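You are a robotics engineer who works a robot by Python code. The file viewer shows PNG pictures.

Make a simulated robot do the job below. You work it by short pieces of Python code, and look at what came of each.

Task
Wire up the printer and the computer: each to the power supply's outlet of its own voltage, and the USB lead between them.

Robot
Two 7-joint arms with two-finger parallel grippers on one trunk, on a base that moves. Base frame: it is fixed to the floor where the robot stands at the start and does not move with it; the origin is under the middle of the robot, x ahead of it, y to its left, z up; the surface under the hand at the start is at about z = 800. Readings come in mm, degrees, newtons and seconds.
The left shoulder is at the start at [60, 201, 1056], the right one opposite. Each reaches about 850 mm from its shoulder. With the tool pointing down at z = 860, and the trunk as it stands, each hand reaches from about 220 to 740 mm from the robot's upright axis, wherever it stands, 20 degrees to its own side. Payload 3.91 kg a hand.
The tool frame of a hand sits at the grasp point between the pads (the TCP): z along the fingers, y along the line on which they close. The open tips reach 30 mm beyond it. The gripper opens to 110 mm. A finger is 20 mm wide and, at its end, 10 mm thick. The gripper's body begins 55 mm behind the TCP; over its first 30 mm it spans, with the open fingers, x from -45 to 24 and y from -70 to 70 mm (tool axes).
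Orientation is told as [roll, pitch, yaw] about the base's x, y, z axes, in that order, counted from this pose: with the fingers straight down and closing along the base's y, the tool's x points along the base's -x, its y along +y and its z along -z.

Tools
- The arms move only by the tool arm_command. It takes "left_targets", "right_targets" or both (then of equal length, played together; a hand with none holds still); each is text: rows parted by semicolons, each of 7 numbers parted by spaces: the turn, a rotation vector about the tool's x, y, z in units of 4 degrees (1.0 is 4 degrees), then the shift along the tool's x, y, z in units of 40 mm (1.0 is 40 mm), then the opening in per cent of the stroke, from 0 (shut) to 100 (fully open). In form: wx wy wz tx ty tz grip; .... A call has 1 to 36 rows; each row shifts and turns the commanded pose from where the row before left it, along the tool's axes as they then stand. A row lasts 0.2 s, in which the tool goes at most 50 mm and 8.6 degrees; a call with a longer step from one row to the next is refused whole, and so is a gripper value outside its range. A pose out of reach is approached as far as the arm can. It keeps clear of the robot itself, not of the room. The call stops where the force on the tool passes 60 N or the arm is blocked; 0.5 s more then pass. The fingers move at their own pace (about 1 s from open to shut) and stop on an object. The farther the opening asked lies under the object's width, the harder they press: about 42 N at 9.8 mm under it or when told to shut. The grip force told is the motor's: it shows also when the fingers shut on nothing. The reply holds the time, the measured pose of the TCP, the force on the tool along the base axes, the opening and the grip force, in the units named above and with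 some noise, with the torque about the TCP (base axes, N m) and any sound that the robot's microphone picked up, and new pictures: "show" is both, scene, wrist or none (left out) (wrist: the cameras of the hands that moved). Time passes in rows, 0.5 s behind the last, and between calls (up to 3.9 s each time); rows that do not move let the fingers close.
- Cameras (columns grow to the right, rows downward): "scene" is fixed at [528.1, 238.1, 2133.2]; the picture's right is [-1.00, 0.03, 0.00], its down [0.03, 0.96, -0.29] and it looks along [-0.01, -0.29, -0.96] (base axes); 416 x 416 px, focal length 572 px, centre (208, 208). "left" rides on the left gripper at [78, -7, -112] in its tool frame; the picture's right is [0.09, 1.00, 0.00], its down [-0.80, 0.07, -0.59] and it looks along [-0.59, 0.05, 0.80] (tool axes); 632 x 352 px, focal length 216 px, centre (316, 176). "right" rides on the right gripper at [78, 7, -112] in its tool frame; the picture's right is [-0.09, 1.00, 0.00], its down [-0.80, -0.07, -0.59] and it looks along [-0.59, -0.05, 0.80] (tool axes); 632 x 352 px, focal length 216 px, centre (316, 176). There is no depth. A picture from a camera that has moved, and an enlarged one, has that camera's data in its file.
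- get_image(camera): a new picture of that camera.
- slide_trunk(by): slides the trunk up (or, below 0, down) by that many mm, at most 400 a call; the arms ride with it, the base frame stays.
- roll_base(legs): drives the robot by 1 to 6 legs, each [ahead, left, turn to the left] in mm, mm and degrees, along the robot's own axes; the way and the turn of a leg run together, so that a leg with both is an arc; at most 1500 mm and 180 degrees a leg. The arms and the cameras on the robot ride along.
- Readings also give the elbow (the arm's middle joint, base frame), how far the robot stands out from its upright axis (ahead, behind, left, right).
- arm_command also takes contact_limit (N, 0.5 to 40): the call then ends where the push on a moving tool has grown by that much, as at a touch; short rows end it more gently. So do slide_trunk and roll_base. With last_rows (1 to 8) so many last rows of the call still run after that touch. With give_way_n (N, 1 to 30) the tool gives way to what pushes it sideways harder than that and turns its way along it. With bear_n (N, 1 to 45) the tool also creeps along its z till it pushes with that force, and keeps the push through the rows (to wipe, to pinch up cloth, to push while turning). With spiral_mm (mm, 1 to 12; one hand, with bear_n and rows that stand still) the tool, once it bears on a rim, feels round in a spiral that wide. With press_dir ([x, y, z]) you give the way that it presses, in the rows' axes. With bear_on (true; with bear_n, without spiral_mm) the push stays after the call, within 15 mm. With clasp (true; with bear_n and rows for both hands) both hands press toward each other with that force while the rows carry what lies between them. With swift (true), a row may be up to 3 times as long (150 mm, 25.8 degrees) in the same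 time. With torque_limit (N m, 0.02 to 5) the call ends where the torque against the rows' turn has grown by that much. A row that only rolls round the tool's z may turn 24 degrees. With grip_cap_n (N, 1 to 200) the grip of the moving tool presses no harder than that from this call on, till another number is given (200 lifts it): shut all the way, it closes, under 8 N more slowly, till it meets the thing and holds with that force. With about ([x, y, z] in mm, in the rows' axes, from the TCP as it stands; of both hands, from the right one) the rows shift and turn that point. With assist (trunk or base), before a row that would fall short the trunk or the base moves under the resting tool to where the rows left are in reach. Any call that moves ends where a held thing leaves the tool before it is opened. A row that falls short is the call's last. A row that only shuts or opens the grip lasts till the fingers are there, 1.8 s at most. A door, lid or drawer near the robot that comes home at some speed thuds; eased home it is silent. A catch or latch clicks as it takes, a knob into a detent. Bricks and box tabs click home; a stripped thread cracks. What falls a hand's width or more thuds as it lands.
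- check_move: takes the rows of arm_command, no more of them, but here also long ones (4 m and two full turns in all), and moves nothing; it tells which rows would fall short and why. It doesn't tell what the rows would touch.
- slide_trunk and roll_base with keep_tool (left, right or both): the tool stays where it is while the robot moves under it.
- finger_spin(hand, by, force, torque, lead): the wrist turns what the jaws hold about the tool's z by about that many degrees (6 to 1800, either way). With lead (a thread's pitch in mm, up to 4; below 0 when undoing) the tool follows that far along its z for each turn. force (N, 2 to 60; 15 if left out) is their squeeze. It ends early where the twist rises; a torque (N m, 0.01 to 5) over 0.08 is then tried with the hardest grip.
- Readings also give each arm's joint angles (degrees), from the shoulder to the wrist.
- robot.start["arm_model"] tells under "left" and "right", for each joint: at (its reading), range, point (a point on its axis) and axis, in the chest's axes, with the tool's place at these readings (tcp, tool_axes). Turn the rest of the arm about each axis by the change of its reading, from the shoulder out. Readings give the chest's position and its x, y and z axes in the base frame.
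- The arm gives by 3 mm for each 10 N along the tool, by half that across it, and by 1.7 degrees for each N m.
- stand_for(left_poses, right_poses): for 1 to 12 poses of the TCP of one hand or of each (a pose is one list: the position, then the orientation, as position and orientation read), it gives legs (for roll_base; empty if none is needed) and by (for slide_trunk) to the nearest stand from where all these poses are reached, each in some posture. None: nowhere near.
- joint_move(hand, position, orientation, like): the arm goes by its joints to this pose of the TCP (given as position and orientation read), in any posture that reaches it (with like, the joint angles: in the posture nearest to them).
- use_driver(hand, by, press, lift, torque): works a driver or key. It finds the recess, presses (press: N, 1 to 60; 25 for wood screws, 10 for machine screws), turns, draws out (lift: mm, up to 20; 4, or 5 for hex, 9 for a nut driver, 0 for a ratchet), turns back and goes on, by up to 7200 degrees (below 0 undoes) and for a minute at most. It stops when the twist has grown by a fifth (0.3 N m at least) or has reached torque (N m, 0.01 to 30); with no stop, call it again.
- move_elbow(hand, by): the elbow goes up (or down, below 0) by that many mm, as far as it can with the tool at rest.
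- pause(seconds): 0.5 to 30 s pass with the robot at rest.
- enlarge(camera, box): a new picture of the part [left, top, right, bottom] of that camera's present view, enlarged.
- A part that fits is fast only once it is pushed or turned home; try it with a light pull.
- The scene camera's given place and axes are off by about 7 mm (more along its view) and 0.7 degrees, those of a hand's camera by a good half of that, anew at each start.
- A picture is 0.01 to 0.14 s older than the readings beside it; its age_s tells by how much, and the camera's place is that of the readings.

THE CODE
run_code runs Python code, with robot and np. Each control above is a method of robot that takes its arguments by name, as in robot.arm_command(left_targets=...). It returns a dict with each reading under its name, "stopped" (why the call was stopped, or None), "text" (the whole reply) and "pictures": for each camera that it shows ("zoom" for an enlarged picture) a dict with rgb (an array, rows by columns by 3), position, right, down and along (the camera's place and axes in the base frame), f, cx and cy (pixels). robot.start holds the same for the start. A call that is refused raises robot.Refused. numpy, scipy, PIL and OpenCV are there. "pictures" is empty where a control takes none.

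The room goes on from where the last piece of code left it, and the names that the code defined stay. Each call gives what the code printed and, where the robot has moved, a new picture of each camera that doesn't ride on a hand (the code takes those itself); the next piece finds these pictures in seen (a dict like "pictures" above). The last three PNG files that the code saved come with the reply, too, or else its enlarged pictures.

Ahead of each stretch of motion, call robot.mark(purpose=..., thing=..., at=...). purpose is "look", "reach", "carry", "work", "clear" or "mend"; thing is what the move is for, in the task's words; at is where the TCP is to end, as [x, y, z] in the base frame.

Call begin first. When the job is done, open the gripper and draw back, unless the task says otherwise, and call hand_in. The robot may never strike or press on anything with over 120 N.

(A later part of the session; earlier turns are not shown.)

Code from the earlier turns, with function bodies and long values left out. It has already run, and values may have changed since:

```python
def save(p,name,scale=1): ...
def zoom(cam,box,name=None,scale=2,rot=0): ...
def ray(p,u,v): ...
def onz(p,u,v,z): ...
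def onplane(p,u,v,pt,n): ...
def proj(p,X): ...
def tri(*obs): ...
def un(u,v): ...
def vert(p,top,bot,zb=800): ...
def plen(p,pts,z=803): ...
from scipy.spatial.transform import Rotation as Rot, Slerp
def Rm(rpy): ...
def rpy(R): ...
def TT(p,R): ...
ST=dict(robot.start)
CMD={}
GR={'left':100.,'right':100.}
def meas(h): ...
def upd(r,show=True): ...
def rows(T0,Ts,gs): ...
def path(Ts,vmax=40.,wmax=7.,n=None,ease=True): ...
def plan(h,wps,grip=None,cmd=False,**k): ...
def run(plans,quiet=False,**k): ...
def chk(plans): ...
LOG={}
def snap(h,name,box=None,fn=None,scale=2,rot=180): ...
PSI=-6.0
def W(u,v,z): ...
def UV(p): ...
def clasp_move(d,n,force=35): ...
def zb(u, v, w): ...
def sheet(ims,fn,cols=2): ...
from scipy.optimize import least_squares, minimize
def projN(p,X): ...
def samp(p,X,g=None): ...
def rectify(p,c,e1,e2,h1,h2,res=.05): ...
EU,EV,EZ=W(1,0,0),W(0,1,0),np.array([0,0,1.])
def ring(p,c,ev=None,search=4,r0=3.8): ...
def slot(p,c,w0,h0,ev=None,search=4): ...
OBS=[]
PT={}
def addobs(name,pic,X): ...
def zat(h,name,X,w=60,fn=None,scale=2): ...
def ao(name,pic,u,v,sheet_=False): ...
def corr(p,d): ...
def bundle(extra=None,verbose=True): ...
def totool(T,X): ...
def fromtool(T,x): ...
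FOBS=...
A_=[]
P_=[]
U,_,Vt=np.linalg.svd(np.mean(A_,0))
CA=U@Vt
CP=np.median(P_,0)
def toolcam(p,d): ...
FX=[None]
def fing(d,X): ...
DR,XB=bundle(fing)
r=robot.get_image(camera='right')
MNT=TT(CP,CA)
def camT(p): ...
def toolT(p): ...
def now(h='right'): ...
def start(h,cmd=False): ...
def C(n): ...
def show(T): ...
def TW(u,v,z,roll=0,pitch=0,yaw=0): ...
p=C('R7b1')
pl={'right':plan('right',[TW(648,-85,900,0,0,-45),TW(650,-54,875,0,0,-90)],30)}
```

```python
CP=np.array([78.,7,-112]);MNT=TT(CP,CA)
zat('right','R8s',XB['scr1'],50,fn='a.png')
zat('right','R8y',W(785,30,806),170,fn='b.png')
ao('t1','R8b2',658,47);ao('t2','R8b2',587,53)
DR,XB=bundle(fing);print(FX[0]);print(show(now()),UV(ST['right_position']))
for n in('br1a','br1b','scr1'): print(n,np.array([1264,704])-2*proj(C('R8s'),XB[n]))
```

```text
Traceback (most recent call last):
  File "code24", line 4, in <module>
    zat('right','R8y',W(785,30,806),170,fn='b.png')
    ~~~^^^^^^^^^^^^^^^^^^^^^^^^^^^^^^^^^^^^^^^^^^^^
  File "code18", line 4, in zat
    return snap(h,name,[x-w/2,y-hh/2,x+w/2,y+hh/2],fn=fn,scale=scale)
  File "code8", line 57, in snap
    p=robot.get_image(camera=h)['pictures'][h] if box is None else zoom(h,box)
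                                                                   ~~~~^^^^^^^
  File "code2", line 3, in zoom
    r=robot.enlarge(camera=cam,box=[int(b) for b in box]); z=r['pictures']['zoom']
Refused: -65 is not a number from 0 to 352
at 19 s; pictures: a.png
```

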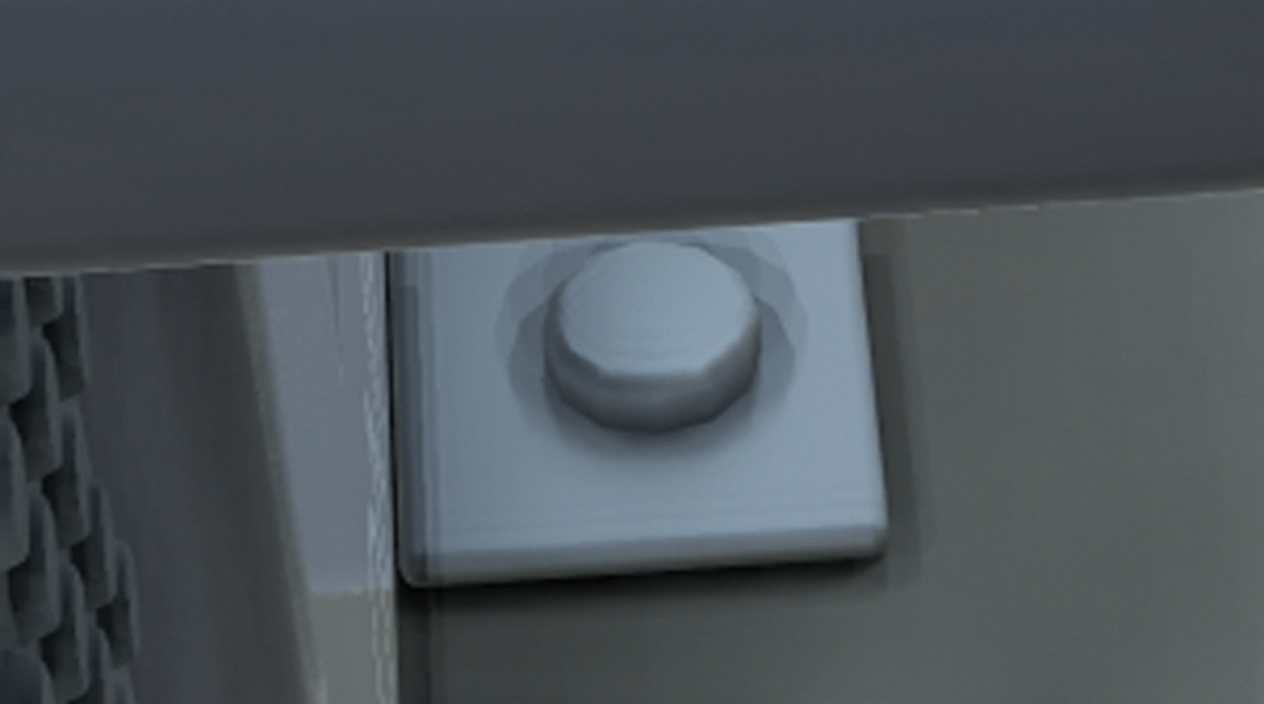

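```python
def zat(h,name,X,w=60,fn=None,scale=2):
    p=snap(h,'_tmp');x,y=proj(corr(p,DR) if h=='right' else p,X);H,Wd=p['rgb'].shape[:2];hh=w*H/Wd
    x=np.clip(x,w/2,Wd-w/2);y=np.clip(y,hh/2,H-hh/2)
    return snap(h,name,[x-w/2,y-hh/2,x+w/2,y+hh/2],fn=fn,scale=scale)
for n in('br1a','br1b','scr1'): print(n,np.array([1264,704])-2*proj(C('R8s'),XB[n]))
ao('t1','R8b2',658,47);ao('t2','R8b2',587,53);ao('scr1','R8s',656,310);ao('br1a','R8s',886,540)
DR,XB=bundle(fing);print(FX[0]);print(show(now()),UV(ST['right_position']))
p=C('R8b2')
for n,(u,v,z) in dict(tipend=(620,27,813),shoulderL=(566,160,815),shoulderR=(690,155,815),rearL=(573,535,815),rearR=(708,530,815)).items(): print(n,UV(onz(p,*un(u,v),z)))
```

```text
br1a [837.19 570.4 ]
br1b [794.98 205.28]
scr1 [592.79 355.34]
d [-1.46  0.16  5.24  0.04  0.44  0.31] sd [0.19 0.23 0.64 0.06 0.04 0.1 ] rms 0.803628462200106
br1a [ 642.36 -144.07  802.04] [0.35 0.43 0.83] [('R6z', 0.8), ('R7s1', 1.7), ('R8s', 1.2)]
br1b [ 642.95 -167.48  800.37] [0.61 0.33 1.18] [('R6z', 0.9), ('R7s1', 0.6)]
br2a [ 641.85 -297.63  800.57] [0.62 0.64 0.96] [('R6z', 0.7), ('R7s2', 0.7), ('z3', 1.5)]
br2b [ 641.61 -321.09  801.07] [0.61 0.7  0.89] [('R6z', 0.0), ('R7s2', 0.0)]
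green [ 475.02 -215.18  910.36] [0.52 0.36 0.7 ] [('z1', 1.8), ('R1z', 0.4), ('R2', 0.6), ('R3', 1.5)]
panel [ 500.37 -207.18  911.29] [0.63 0.38 0.72] [('z1', 1.4), ('R1z', 0.9), ('R2', 0.6), ('R3', 0.6)]
ps12 [ 663.58 -309.82  839.86] [0.61 0.48 0.69] [('R6ps12', 0.4), ('R7ps12', 0.3), ('z3', 1.5), ('R1z', 1.1)]
ps19 [ 663.2  -357.93  839.98] [0.66 0.62 0.67] [('R6ps19', 0.5), ('R7ps19', 0.2), ('R1z', 1.4)]
ps24 [ 663.79 -261.42  839.96] [0.59 0.39 0.71] [('R6ps24', 0.3), ('R7ps24', 0.3)]
scr1 [ 651.98 -156.02  805.5 ] [0.32 0.52 0.89] [('R6z', 1.7), ('R7s1', 2.2), ('R8s', 0.9)]
scr2 [ 652.33 -309.92  803.75] [0.66 0.92 1.11] [('R6z', 1.0), ('R7s2', 0.1), ('z3', 1.8)]
t1 [656.3  -73.91 814.86] [0.29 0.41 0.8 ] [('R6blue', 1.4), ('R7b2', 2.3), ('R8b2', 1.2)]
t2 [660.76 -73.95 814.63] [0.34 0.43 0.82] [('R6blue', 1.2), ('R7b2', 2.3), ('R8b2', 1.5)]
t3 [656.69 -73.2  801.78] [0.54 0.41 0.99] [('R6blue', 0.1), ('R7b2', 0.1)]
[ 9.64 28.36  0.91]
uvz [648.83 -54.14 874.36] rpy [ -0.03   0.11 -89.87] [650.44 -55.31 875.4 ]
tipend [658.82 -77.05 813.  ]
shoulderL [662.61 -66.72 815.  ]
shoulderR [654.88 -66.36 815.  ]
rearL [663.18 -42.69 815.  ]
rearR [655.41 -42.29 815.  ]
at 19 s; pictures: none, as the robot has not moved
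```

```python
def seq(h,Ts,gs=None,cmd=False):
    if gs is None: gs=GR[h]
    return start(h,cmd),Ts,(np.full(len(Ts),float(gs)) if np.ndim(gs)==0 else np.array(gs,float))
robot.mark(purpose='work',thing='USB lead',at=list(W(634.5,-53,844)))
Ts=[TW(u,-53,z,0,0,-90) for u,z in[(649.8,864),(649.8,848),(649.6,839),(649,837.2),(645.5,837.8),(642,841),(638.5,843.6),(634.5,843.8)]]
run({'right':seq('right',Ts,30)});print(show(now()))
snap('right','R9',fn='a.png');zat('right','R9b2',W(648,-55,806),110,fn='b.png');
```

```text
t 21.5 stopped: None
  left [452.0, 89.5, 900.7] [0.2, -14.9, -6.1] F [0.2, -0.1, 0.6] M [0.01, 0.0, 0.01] w 0.2 30.6 elb [267.3, 248.6, 1338.4]
  right [627.8, -120.1, 844.5] [0.1, 0.1, -96.2] F [-0.5, -1.1, -0.4] M [-0.02, -0.02, 0.0] w 33.0 0.0 elb [385.4, -75.2, 1248.5]
uvz [634.77 -52.21 843.86] rpy [  0.09   0.17 -90.19]
at 21 s; pictures: scene, a.png, b.png
```

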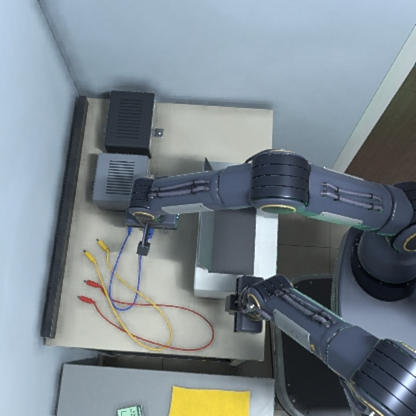

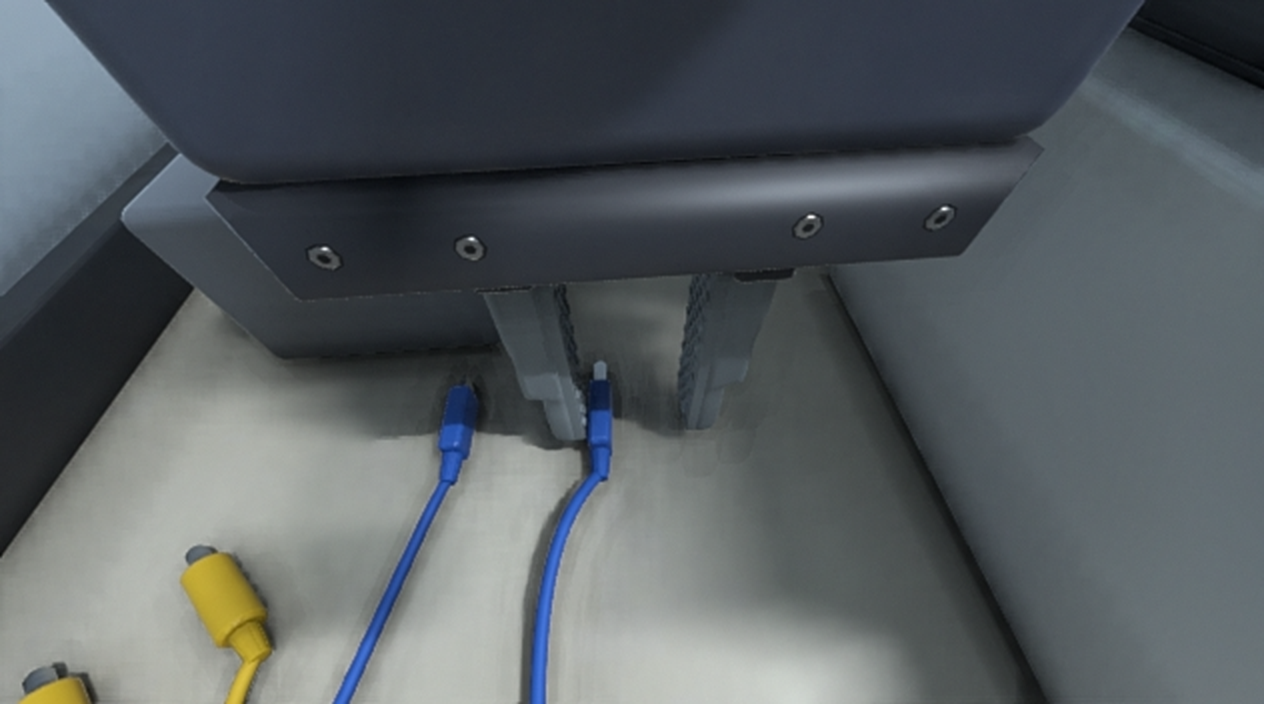

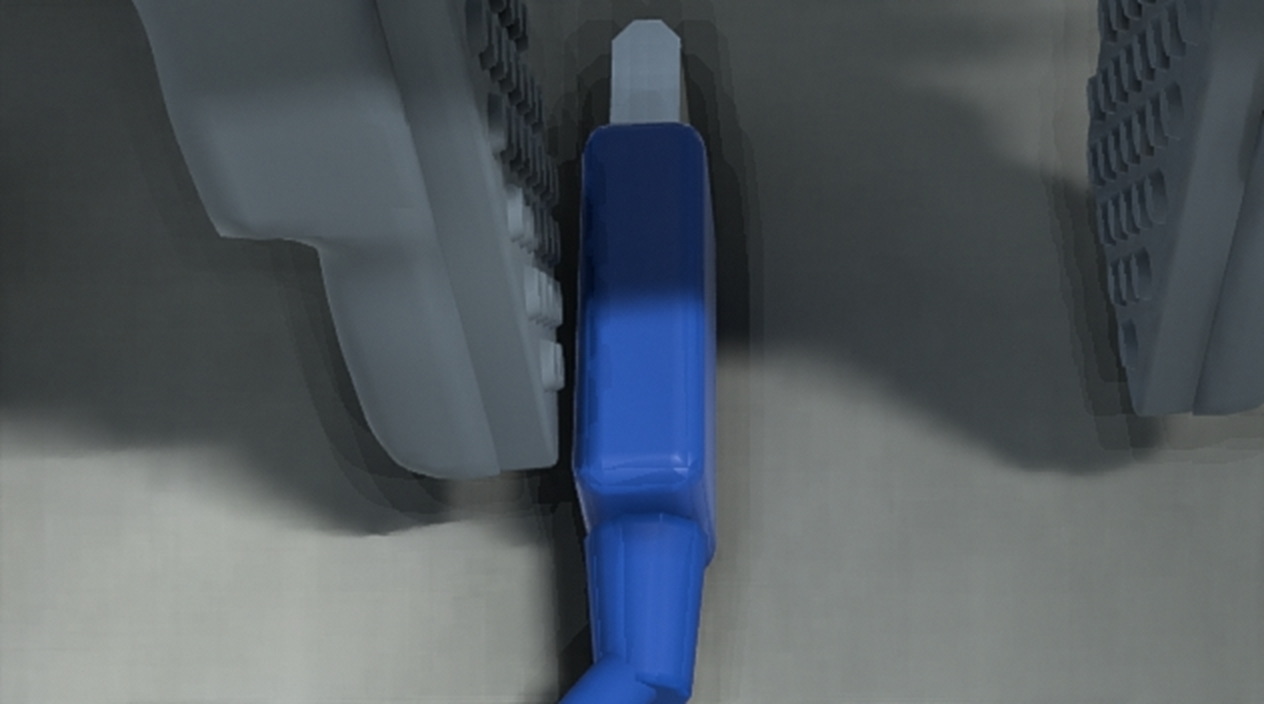

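```python
p=C('R9b2');E=[UV(onz(p,*un(u,v),815)) for u,v in[(584,150),(706,150),(574,470),(708,468)]];print(np.array(E))
uc=np.mean([e[0] for e in E]);print(uc)
def at_pt(Tor,ptool,X):
    T=Tor.copy();T[:3,3]=X-T[:3,:3]@np.array(ptool,float);return T
wA=19.;eA=[0,-wA/2,28.4]
RO=TW(0,0,0,-20,0,-90)
T1=at_pt(TW(0,0,0,-8,0,-90),[0,-13,28.4],W(630,-52.5,822))
T2=at_pt(RO,eA,W(uc-1.5,-52,820.5))
pl={'right':plan('right',[T1,T2],[25,17.3],wmax=5)};chk(pl)
robot.mark(purpose='mend',thing='USB lead',at=list(T2[:3,3]))
run(pl);T=now();print(show(T),UV(fromtool(T,eA)))
snap('right','R10',fn='a.png');zat('right','R10b2',W(648,-55,812),110,fn='b.png');
```

```text
[[649.62 -64.72 815.  ]
 [641.72 -63.94 815.  ]
 [650.98 -42.3  815.  ]
 [643.01 -41.65 815.  ]]
646.333060004853
every row is in reach
t 23.4 stopped: None
  left [451.9, 89.5, 900.8] [0.2, -14.9, -6.1] F [-0.1, 0.2, -0.7] M [-0.03, 0.06, 0.02] w 0.2 30.8 elb [267.3, 248.6, 1338.4]
  right [655.9, -121.3, 844.4] [-20.1, -0.2, -95.9] F [-0.9, 0.0, 0.1] M [0.02, -0.02, 0.02] w 18.8 0.0 elb [433.2, -81.7, 1147.6]
uvz [662.51 -51.9  843.46] rpy [-20.12  -0.24 -89.69] [643.83 -52.1  820.06]
at 23 s; pictures: scene, a.png, b.png
```

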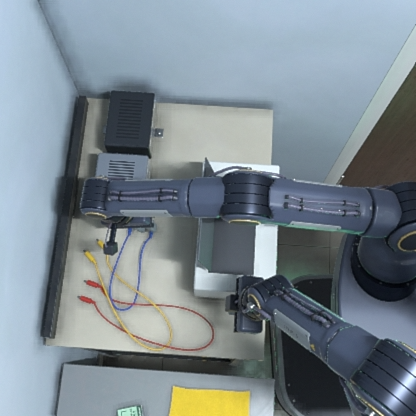

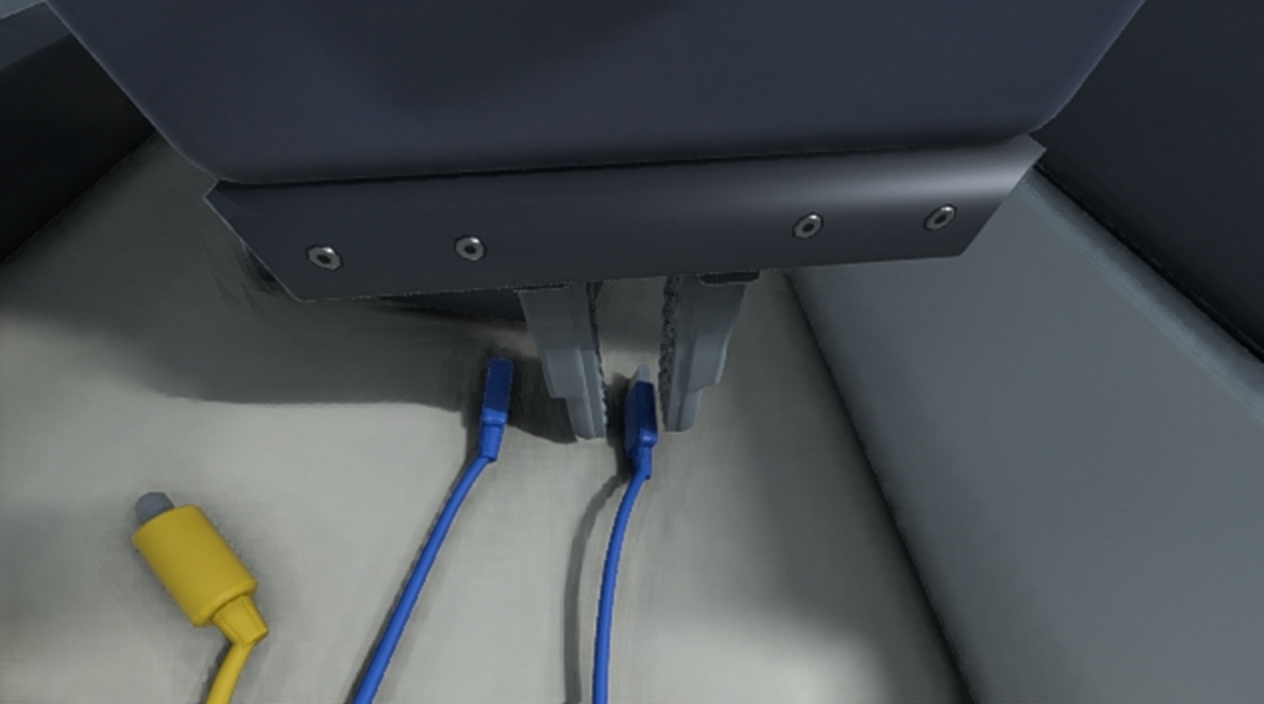

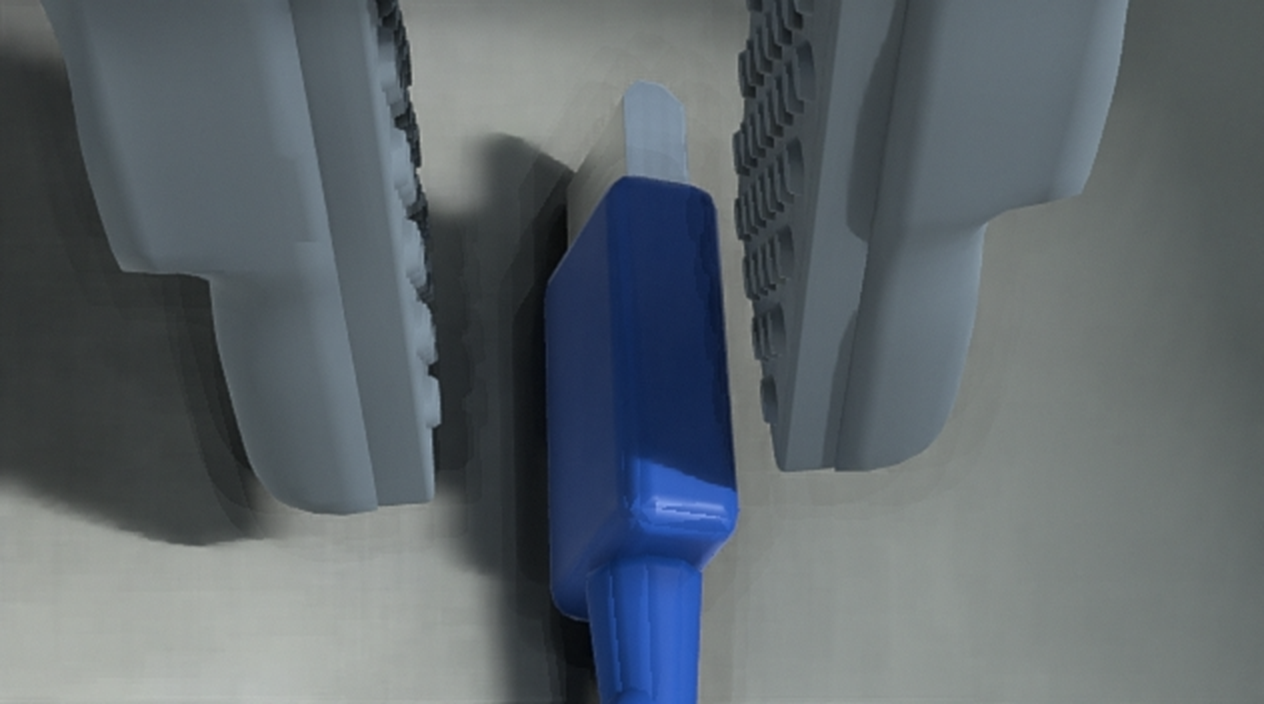

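```python
p=C('R10b2');T=toolT(LOG['R10b2'])
print(np.array([UV(onz(p,*un(u,v),z)) for u,v,z in[(714,205,815),(737,505,815),(620,182,815.7),(636,505,815.7),(547,295,801),(552,598,801)]]))
print([UV(fromtool(T,[x,-9.4,28.4])) for x in(-10,10)])
print(np.array([1264,704])-2*proj(p,fromtool(T,[9.6,-10.3,28.4])),np.array([1264,704])-2*proj(p,fromtool(T,[9.6,10.3,28.4])))
```

```text
[[641.91 -64.81 815.  ]
 [643.14 -42.75 815.  ]
 [648.86 -65.26 815.7 ]
 [650.16 -41.85 815.7 ]
 [648.99 -65.17 801.  ]
 [650.47 -42.34 801.  ]]
[array([643.98, -62.1 , 820.07]), array([643.87, -42.1 , 819.98])]
[772.5  469.96] [429.52 499.61]
at 23 s; pictures: none, as the robot has not moved
```

```python
RO=TW(0,0,0,-20,0,-93)
robot.mark(purpose='work',thing='USB lead',at=list(at_pt(RO,eA,W(630.6,-52,811.5))[:3,3]))
T0=now()
Ts=[at_pt(RO,eA,W(645.3,-52.3,818.5)),at_pt(RO,eA,W(645.3,-52.3,817.3))]
run({'right':(T0,Ts,[17.3]*2)},quiet=True);T=now();print(UV(fromtool(T,eA)))
Ts=[Ts[-1]]*3+[at_pt(RO,eA,W(645.3-(2.7-2.7*np.cos(f)+16*np.sin(f)),-52.3+.05*16*np.sin(f),817.3-16+2.7*np.sin(f)+16*np.cos(f))) for f in np.radians([4,10,17,24,31,38,44,49,53])]
pd=RO[:3,:3].T@np.array([0,0,-1.])
r=run({'right':(CMD['right'],Ts,[17.3]*len(Ts))},bear_n=4,press_dir=list(pd));T=now();print(show(T),UV(fromtool(T,eA)))
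zat('right','R11b2',W(638,-55,808),110,fn='b.png');
```

```text
[646.29 -53.08 816.77]
t 27.5 stopped: None
  left [452.0, 89.5, 900.9] [0.2, -14.9, -6.0] F [0.6, 0.1, -0.3] M [0.03, -0.01, -0.02] w 0.2 30.5 elb [271.3, 251.0, 1339.1]
  right [643.2, -122.1, 834.6] [-19.8, 0.1, -99.1] F [1.4, -1.0, 2.5] M [-0.08, -0.05, 0.01] w 19.0 0.2 elb [430.6, -83.3, 1161.2]
uvz [651.06 -53.77 834.72] rpy [-19.78   0.19 -93.11] [632.54 -52.69 811.21]
at 28 s; pictures: scene, b.png
```

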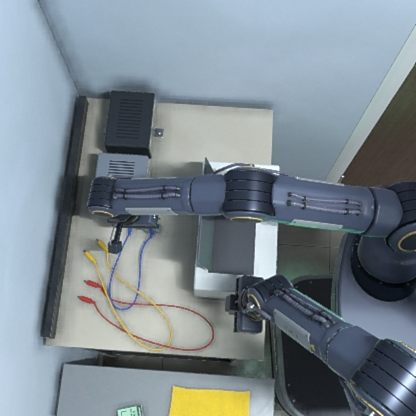

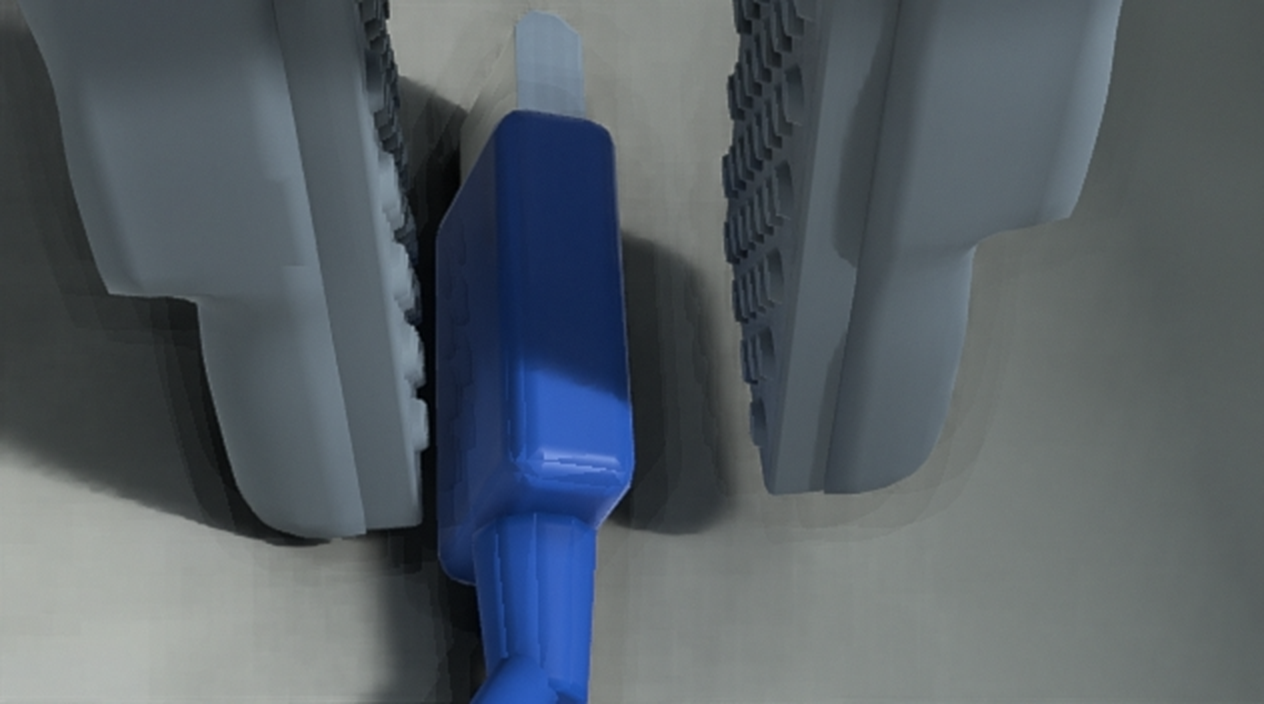

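```python
print(r['text'])
p=C('R11b2');T=toolT(LOG['R11b2'])
print(np.array([UV(onz(p,*un(u,v),z)) for u,v,z in[(614,138,815),(633,470,815),(510,115,815.7),(520,460,815.7),(437,235,801),(440,560,801)]]))
print([UV(fromtool(T,[x,9.5,28.4])) for x in(-10,10)])
snap('right','R11',fn='a.png');snap('scene','S11',[95,205,175,285],fn='c.png');
```

```text
clock: 27.5
left_position: [452.0, 89.5, 900.9]
left_orientation: [0.2, -14.9, -6.0]
left_contact_force: [0.6, 0.1, -0.3]
left_wrist_torque: [0.03, -0.01, -0.02]
left_gripper_width: 0.2
left_grasp_force: 30.5
left_joint angles: [-49.8, 46.3, -11.1, 108.4, -31.9, 30.6, 61.7]
left_elbow: [271.3, 251.0, 1339.1]
right_position: [643.2, -122.1, 834.6]
right_orientation: [-19.8, 0.1, -99.1]
right_contact_force: [1.4, -1.0, 2.5]
right_wrist_torque: [-0.08, -0.05, 0.01]
right_gripper_width: 19.0
right_grasp_force: 0.2
right_joint angles: [-2.5, 71.7, -29.4, 43.2, 8.3, 84.9, 88.8]
right_elbow: [430.6, -83.3, 1161.2]
right joints allow a turn about the tool's z of: [90.0, -280.0]
trunk travel left (down, up): [-500.0, 90.0]
robot x, y, heading: [49.5, 138.9, -0.4]
stands out: [715.0, 287.0, 298.0, 321.0]
chest position: [53.2, 141.5, 1055.6]
chest axes: [[1.0, -0.0002, -0.0024], [0.0002, 1.0, 0.0007], [0.0024, -0.0007, 1.0]]
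[[639.48 -65.74 815.  ]
 [641.98 -42.59 815.  ]
 [646.58 -66.39 815.7 ]
 [649.09 -42.67 815.7 ]
 [646.9  -66.64 801.  ]
 [649.32 -43.34 801.  ]]
[array([649.85, -63.62, 804.75]), array([650.94, -43.65, 804.81])]
at 28 s; pictures: a.png, c.png
```

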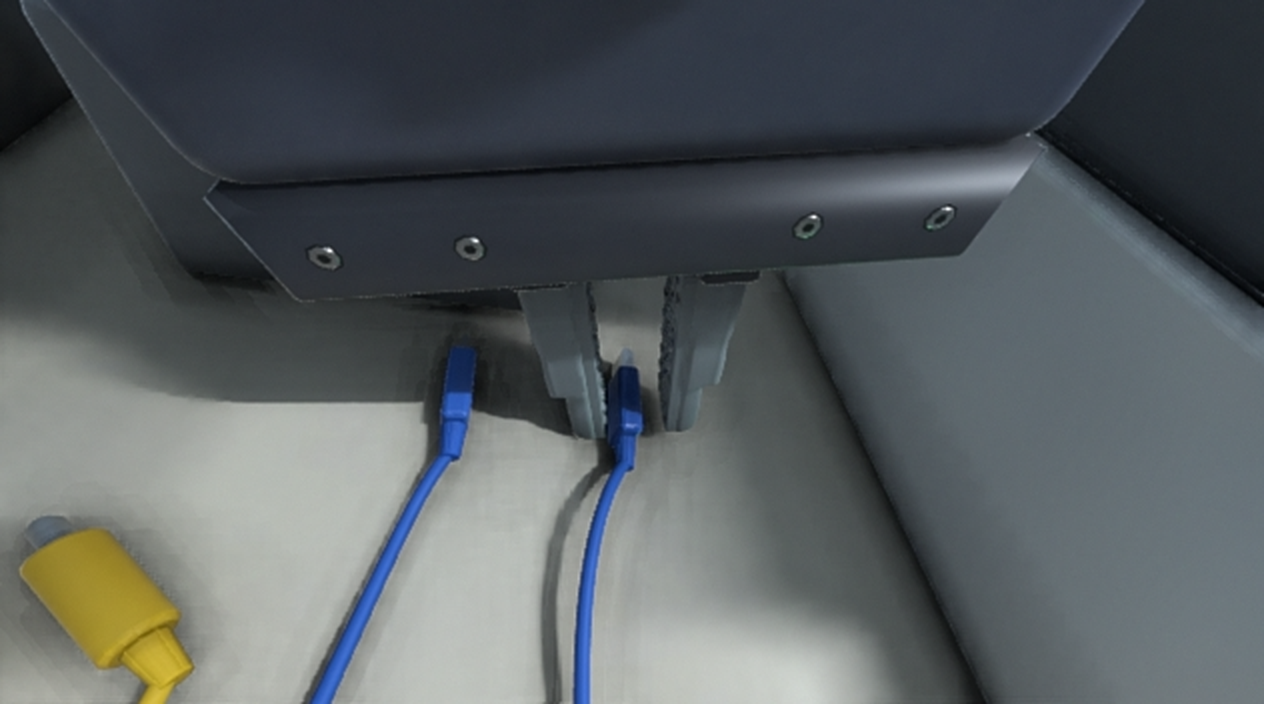

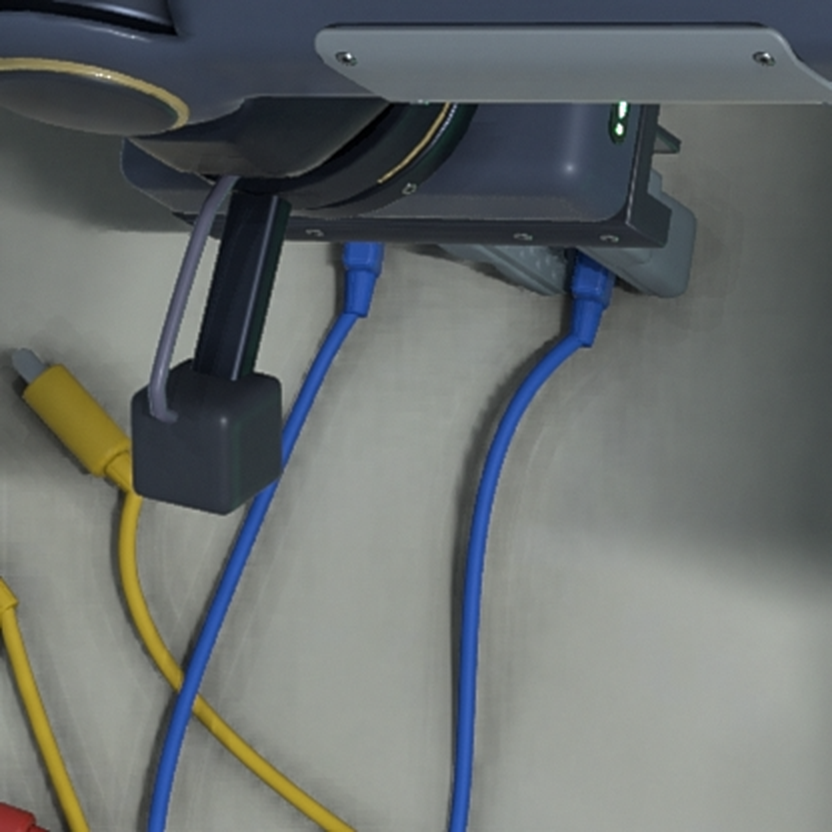

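```python
eA=[0,-wA/2,30]
RO=TW(0,0,0,-20,0,-96)
uc=644.5
robot.mark(purpose='mend',thing='USB lead',at=list(at_pt(RO,eA,W(637,-52,815))[:3,3]))
T0=now();print(UV(fromtool(T0,eA)))
Ts=[at_pt(RO,eA,W(u,-52.7,z)) for u,z in[(635,817),(640,820),(uc,819.5),(uc,817.5)]]
run({'right':(T0,Ts,[17.3]*4)},quiet=True);T=now();print(UV(fromtool(T,eA)),ST['right_contact_force'])
p=zat('right','R12',W(642,-55,810),110,fn='a.png')
p=C('R12');print(np.array([1264,704])-2*proj(p,fromtool(T,[9.6,-10.3,28.4])))
```

```text
[632.   -52.65 809.7 ]
[643.91 -50.53 814.59] [-0.2, -0.1, -0.1]
[680.09 496.95]
at 29 s; pictures: scene, a.png
```

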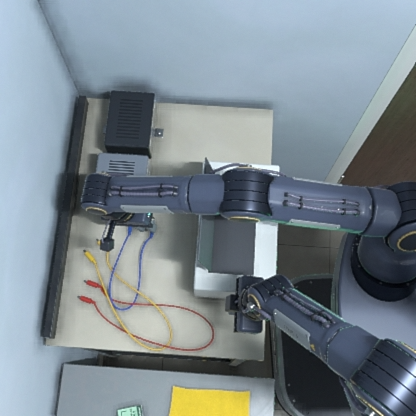

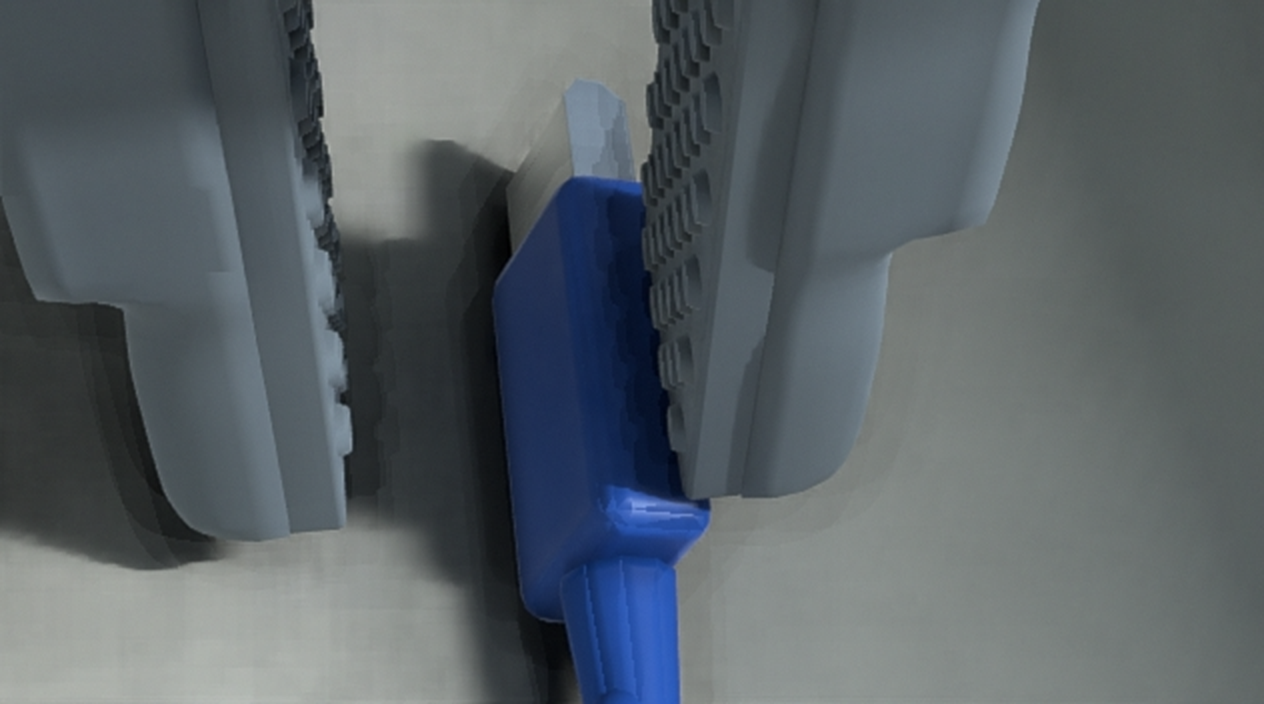

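```python
p=C('R12');T=toolT(LOG['R12'])
def hv(p,top,bot,zb=801): 
    B=onz(p,*un(*bot),zb);return B
print(np.array([UV(onz(p,*un(u,v),z)) for u,v,z in[(711,515,815),(570,182,815.7),(605,505,815.7),(495,298,801),(522,600,801)]]))
print([UV(fromtool(T,[x,-10.3,28.4])) for x in(-10,10)],UV(p['position']))
print(UV(ST['right_position']),show(T))
```

```text
[[642.09 -40.38 815.  ]
 [646.73 -64.03 815.7 ]
 [649.42 -40.86 815.7 ]
 [646.82 -63.8  801.  ]
 [649.32 -41.27 801.  ]]
[array([642.73, -60.47, 816.35]), array([644.7 , -40.57, 816.39])] [712.35  17.64 939.12]
[665.13 -53.47 840.  ] uvz [663.07 -52.49 839.48] rpy [-20.15   0.14 -95.67]
at 29 s; pictures: none, as the robot has not moved
```

```python
def relrows(h,ds,g):
    """ds: list of cumulative base-frame offsets from the commanded pose; no turn"""
    T0=now(h);Ts=[]
    for d in ds: T=T0.copy();T[:3,3]+=d;Ts.append(T)
    return T0,Ts,(np.full(len(Ts),float(g)) if np.ndim(g)==0 else np.array(g,float))
ES=W(-np.cos(np.radians(6)),np.sin(np.radians(6)),0)
def arc(f,o=4.): f=np.radians(f);return ES*(o-o*np.cos(f)+16*np.sin(f))+EZ*(o*np.sin(f)+16*np.cos(f)-16)
robot.mark(purpose='work',thing='USB lead',at=list(now()[:3,3]+arc(25)))
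pd=RO[:3,:3].T@np.array([0,0,-1.])
r=run({'right':relrows('right',[arc(f) for f in(0,0,0,0,4,11,18,25)],17.3)},bear_n=4,press_dir=list(pd));T=now();print(UV(fromtool(T,[0,-10.3,28.4])))
p=zat('right','R13',W(640,-55,810),110,fn='a.png')
```

```text
t 30.7 stopped: None
  left [451.9, 89.6, 900.8] [0.2, -14.9, -6.0] F [-0.6, -0.8, -0.5] M [-0.04, 0.05, 0.01] w 0.2 30.8 elb [266.6, 248.6, 1338.1]
  right [648.7, -123.2, 841.1] [-20.1, 0.2, -101.8] F [-0.3, 0.4, 3.4] M [0.04, 0.11, -0.02] w 19.2 0.9 elb [430.8, -87.0, 1156.3]
[637.58 -50.66 816.58]
at 31 s; pictures: scene, a.png
```

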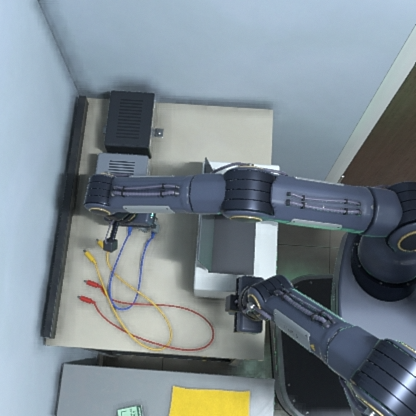

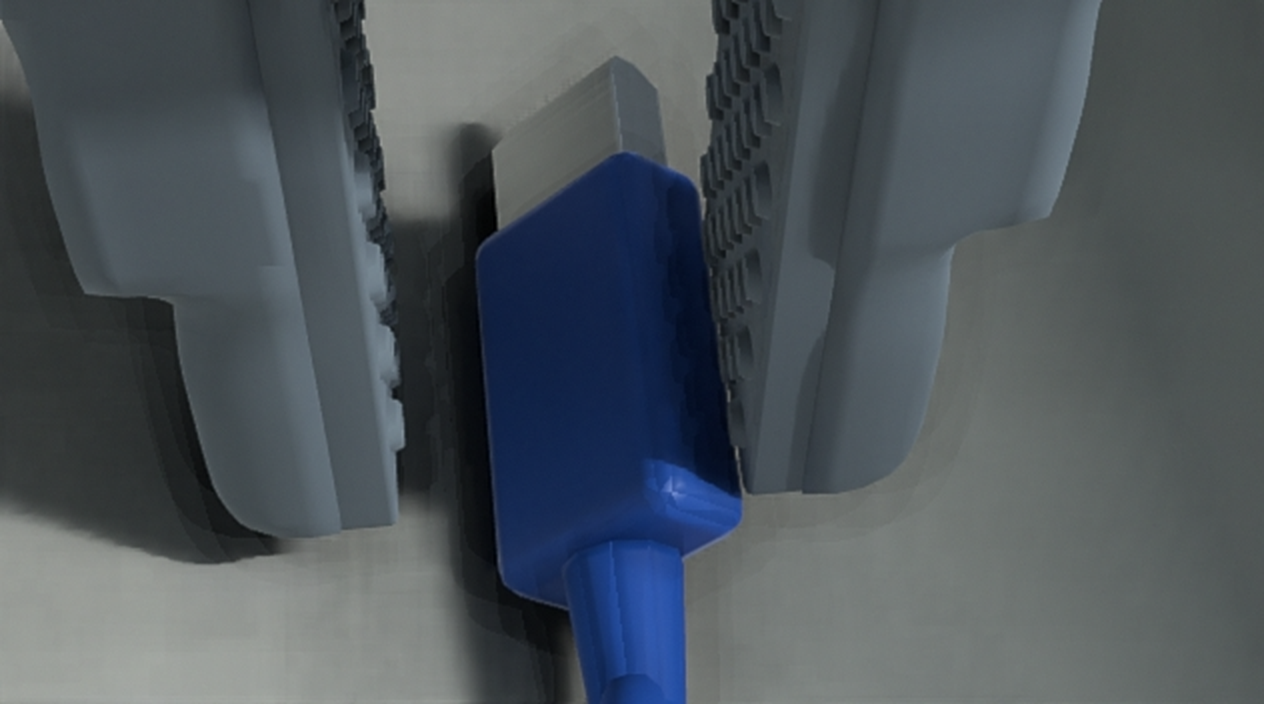

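```python
def fitplug(pic,pts,x0):
    p=C(pic)
    def pose(x): return W(*x[:3]),Rot.from_euler('xyz',[x[3],x[5],x[4]+PSI],degrees=True).as_matrix()
    def res(x):
        c,R=pose(x);return np.concatenate([proj(p,c+R@np.array(q,float))-un(u,v) for q,(u,v) in pts]+[[x[5]*.5]])
    s=least_squares(res,x0);return s.x,np.sqrt(np.mean(s.fun**2)),pose(s.x)
# plug axes: x to tip, y = +u side when on edge, z up when on edge; origin body centre
pts=[((20.4,2.25,6),(612,75)),((20.4,-2.25,6),(656,92)),((20.4,2.25,-6),(492,150)),((12,3.6,7.6),(625,155)),((12,3.6,-7.6),(478,255)),((-12,3.6,-7.6),(505,585)),((-12,-3.6,7.6),(740,515)),((-12,3.6,7.6),(658,478))]
x,e,(c,R)=fitplug('R13',pts,[642,-53,808,20,-96,0]);print(x,e)
T=toolT(LOG['R13'])
for xx in(-10,10): print(R.T@(fromtool(T,[xx,-9.6,28.4])-c),R.T@(fromtool(T,[xx,9.6,28.4])-c))
print(UV(c+R@np.array([0,-4,-8])))
```

```text
[640.71 -54.45 806.38  21.17 -96.36   0.25] 1.9205452835277366
[ 6.53  1.03 10.3 ] [ 6.36 15.46 -2.37]
[-13.47   0.81  10.32] [-13.64  15.24  -2.34]
[639.88 -54.32 797.48]
at 31 s; pictures: none, as the robot has not moved
```

```python
robot.mark(purpose='work',thing='USB lead',at=list(now()[:3,3]+arc(46,3)-arc(21,3)))
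r=run({'right':relrows('right',[arc(f,3)-arc(21,3) for f in(26,33,40,46)],17.3)},bear_n=3,press_dir=list(pd));T=now();print(UV(fromtool(T,[0,-10.3,28.4])))
p=zat('right','R14',W(636,-55,808),110,fn='a.png')
```

```text
t 31.8 stopped: None
  left [451.9, 89.5, 900.8] [0.2, -14.9, -6.0] F [-0.2, 0.1, -0.4] M [-0.01, 0.0, -0.01] w 0.2 30.4 elb [266.6, 248.6, 1338.1]
  right [642.2, -120.6, 835.4] [-19.9, 0.1, -101.8] F [-0.5, -0.2, 0.0] M [-0.04, -0.03, -0.03] w 19.0 0.0 elb [429.2, -81.6, 1165.0]
[629.93 -49.41 812.42]
at 32 s; pictures: scene, a.png
```

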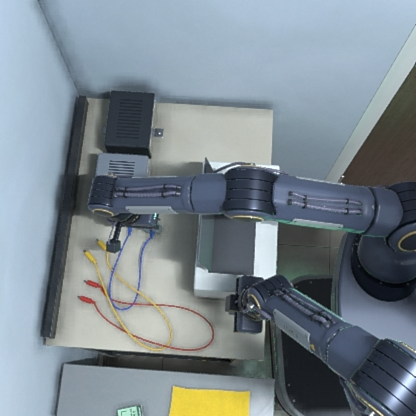

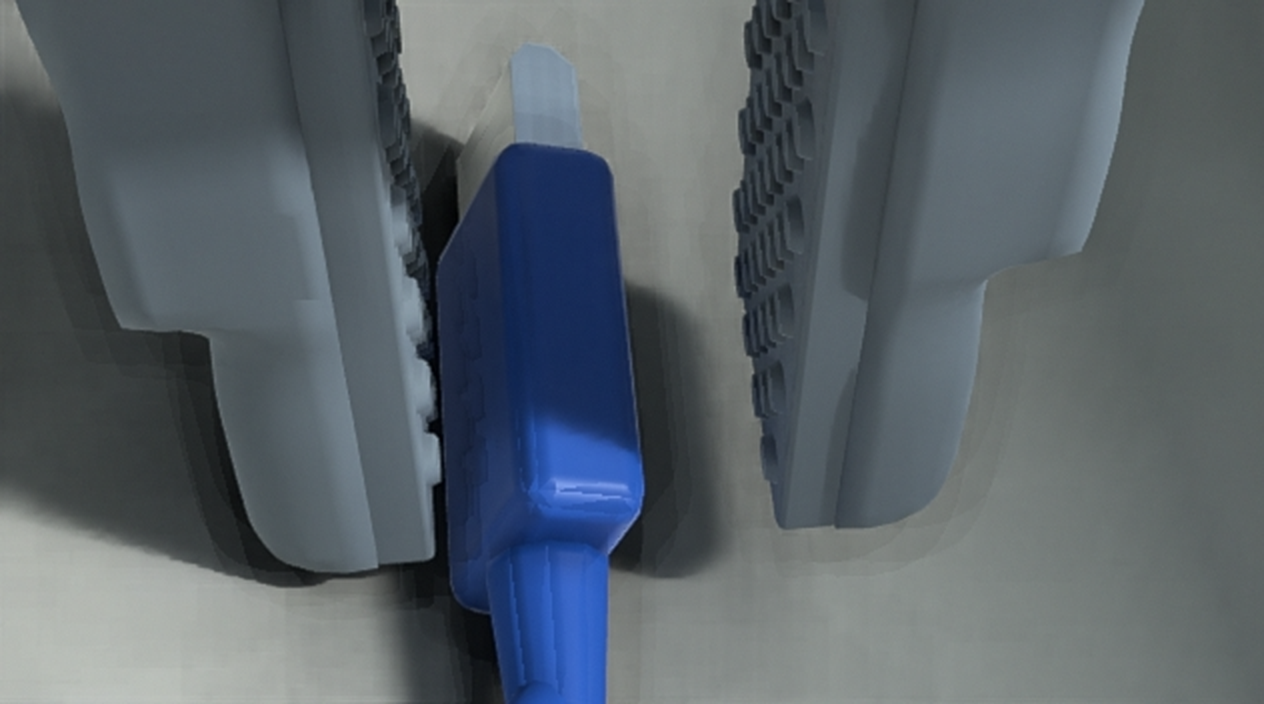

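```python
B0=TT([51.5,141.5,0],np.eye(3));B1=TT(W(59,72,0),Rot.from_euler('z',PSI,degrees=True).as_matrix())
RIDE=B1@np.linalg.inv(B0);iR=np.linalg.inv(RIDE)
Rw=iR@TW(645,-245,925,0,0,0);Lw=iR@TW(636,-25,925,0,0,-94)
print(show(Rw),show(Lw),B1[:3,3]-B0[:3,3])
pl={'right':plan('right',[TW(650,-55,875,-12,0,-85),TW(648,-75,915,-3,0,-45),Rw],[17.3,22,26],n=17),
    'left':plan('left',[TW(520,160,920,0,-10,-15),TW(595,150,927,0,-3,-55),Lw],[10,22,22],n=17)}
chk(pl)
robot.mark(purpose='mend',thing='USB lead',at=list((RIDE@Lw)[:3,3]))
run(pl)
snap('left','L15',fn='a.png');
```

```text
uvz [ 652.35 -107.9   925.  ] rpy [0. 0. 6.] uvz [620.41 109.95 925.  ] rpy [  0.   0. -88.] [ 14.7  -76.06   0.  ]
every row is in reach
t 35.9 stopped: None
  left [628.0, 42.1, 926.5] [-0.1, -0.3, -94.0] F [0.1, -0.1, 0.2] M [0.01, 0.0, -0.01] w 24.1 0.0 elb [404.7, 258.0, 1199.5]
  right [638.3, -176.6, 925.5] [-0.1, 0.2, -0.2] F [-0.4, -0.7, 0.6] M [0.0, -0.01, 0.02] w 29.0 0.1 elb [356.8, -151.7, 1271.5]
at 36 s; pictures: scene, a.png
```

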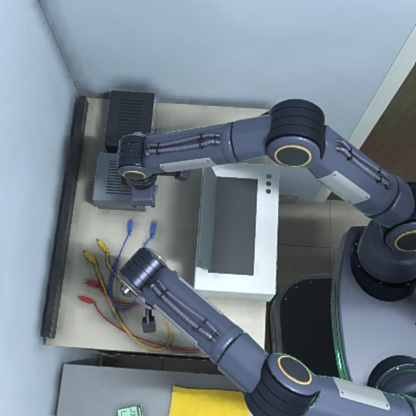

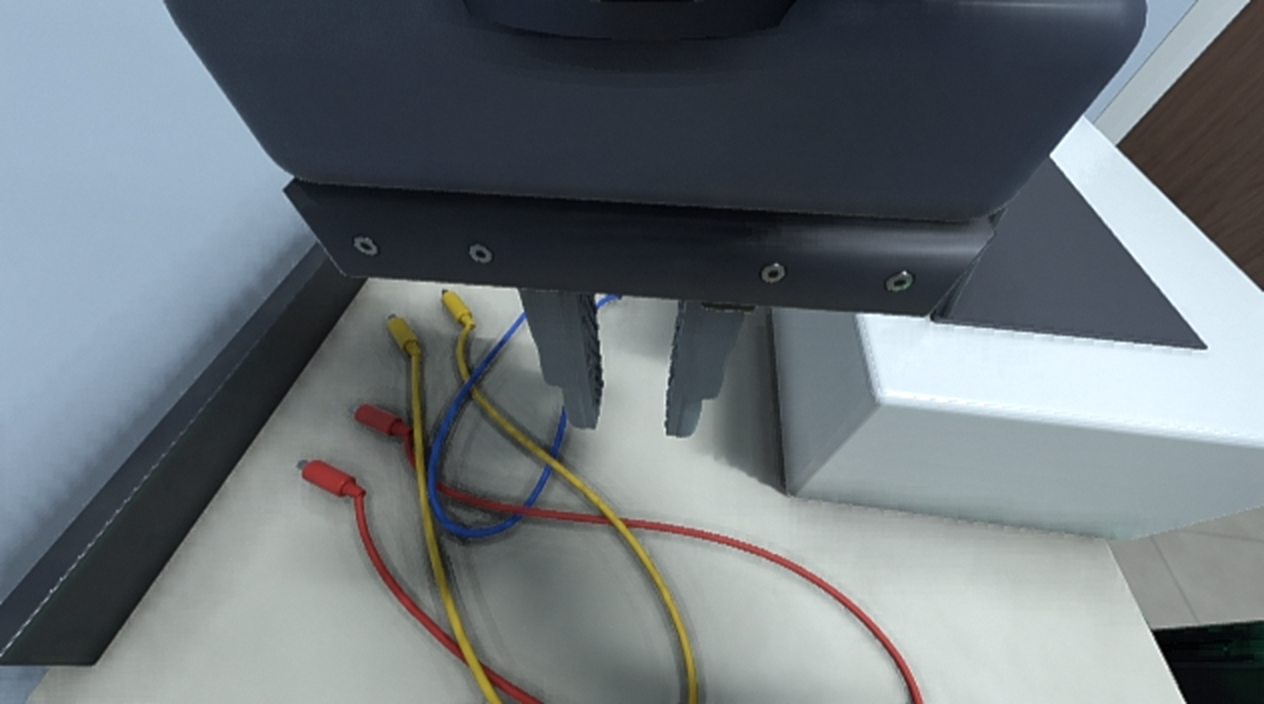

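```python
print([UV(onz(LOG['L15'],*un(u,v),800)) for u,v in[(1110,541),(1186,703),(790,495)]])
robot.mark(purpose='reach',thing='USB lead',at=list(W(636,-25,925)))
r=robot.roll_base(legs=[[17,-75,-6]]);upd(r);print(ST['robot x, y, heading'],ST['chest position'],show(meas('left')),show(now()))
snap('left','L16',fn='a.png');
```

```text
[array([373.86, 102.17, 800.  ]), array([376.35, 167.45, 800.  ]), array([534.42,  98.55, 800.  ])]
t 37.3 stopped: None
  left [625.4, -92.7, 924.9] [-0.1, -0.2, -99.9] F [-0.7, -0.5, -1.0] M [0.01, -0.04, 0.05] w 24.1 0.0 elb [425.6, 140.3, 1199.0]
  right [616.2, -312.5, 925.2] [0.0, 0.1, -6.4] F [-0.7, 0.6, -1.0] M [0.01, -0.01, -0.02] w 29.0 0.1 elb [335.6, -256.8, 1270.4]
[65.1, 67.5, -5.8] [66.1, 65.1, 1055.9] uvz [631.66 -26.82 924.9 ] rpy [ -0.1  -0.2 -93.9] uvz [ 642.93 -245.79  924.45] rpy [-0.09  0.12 -0.29]
at 37 s; pictures: scene, a.png
```

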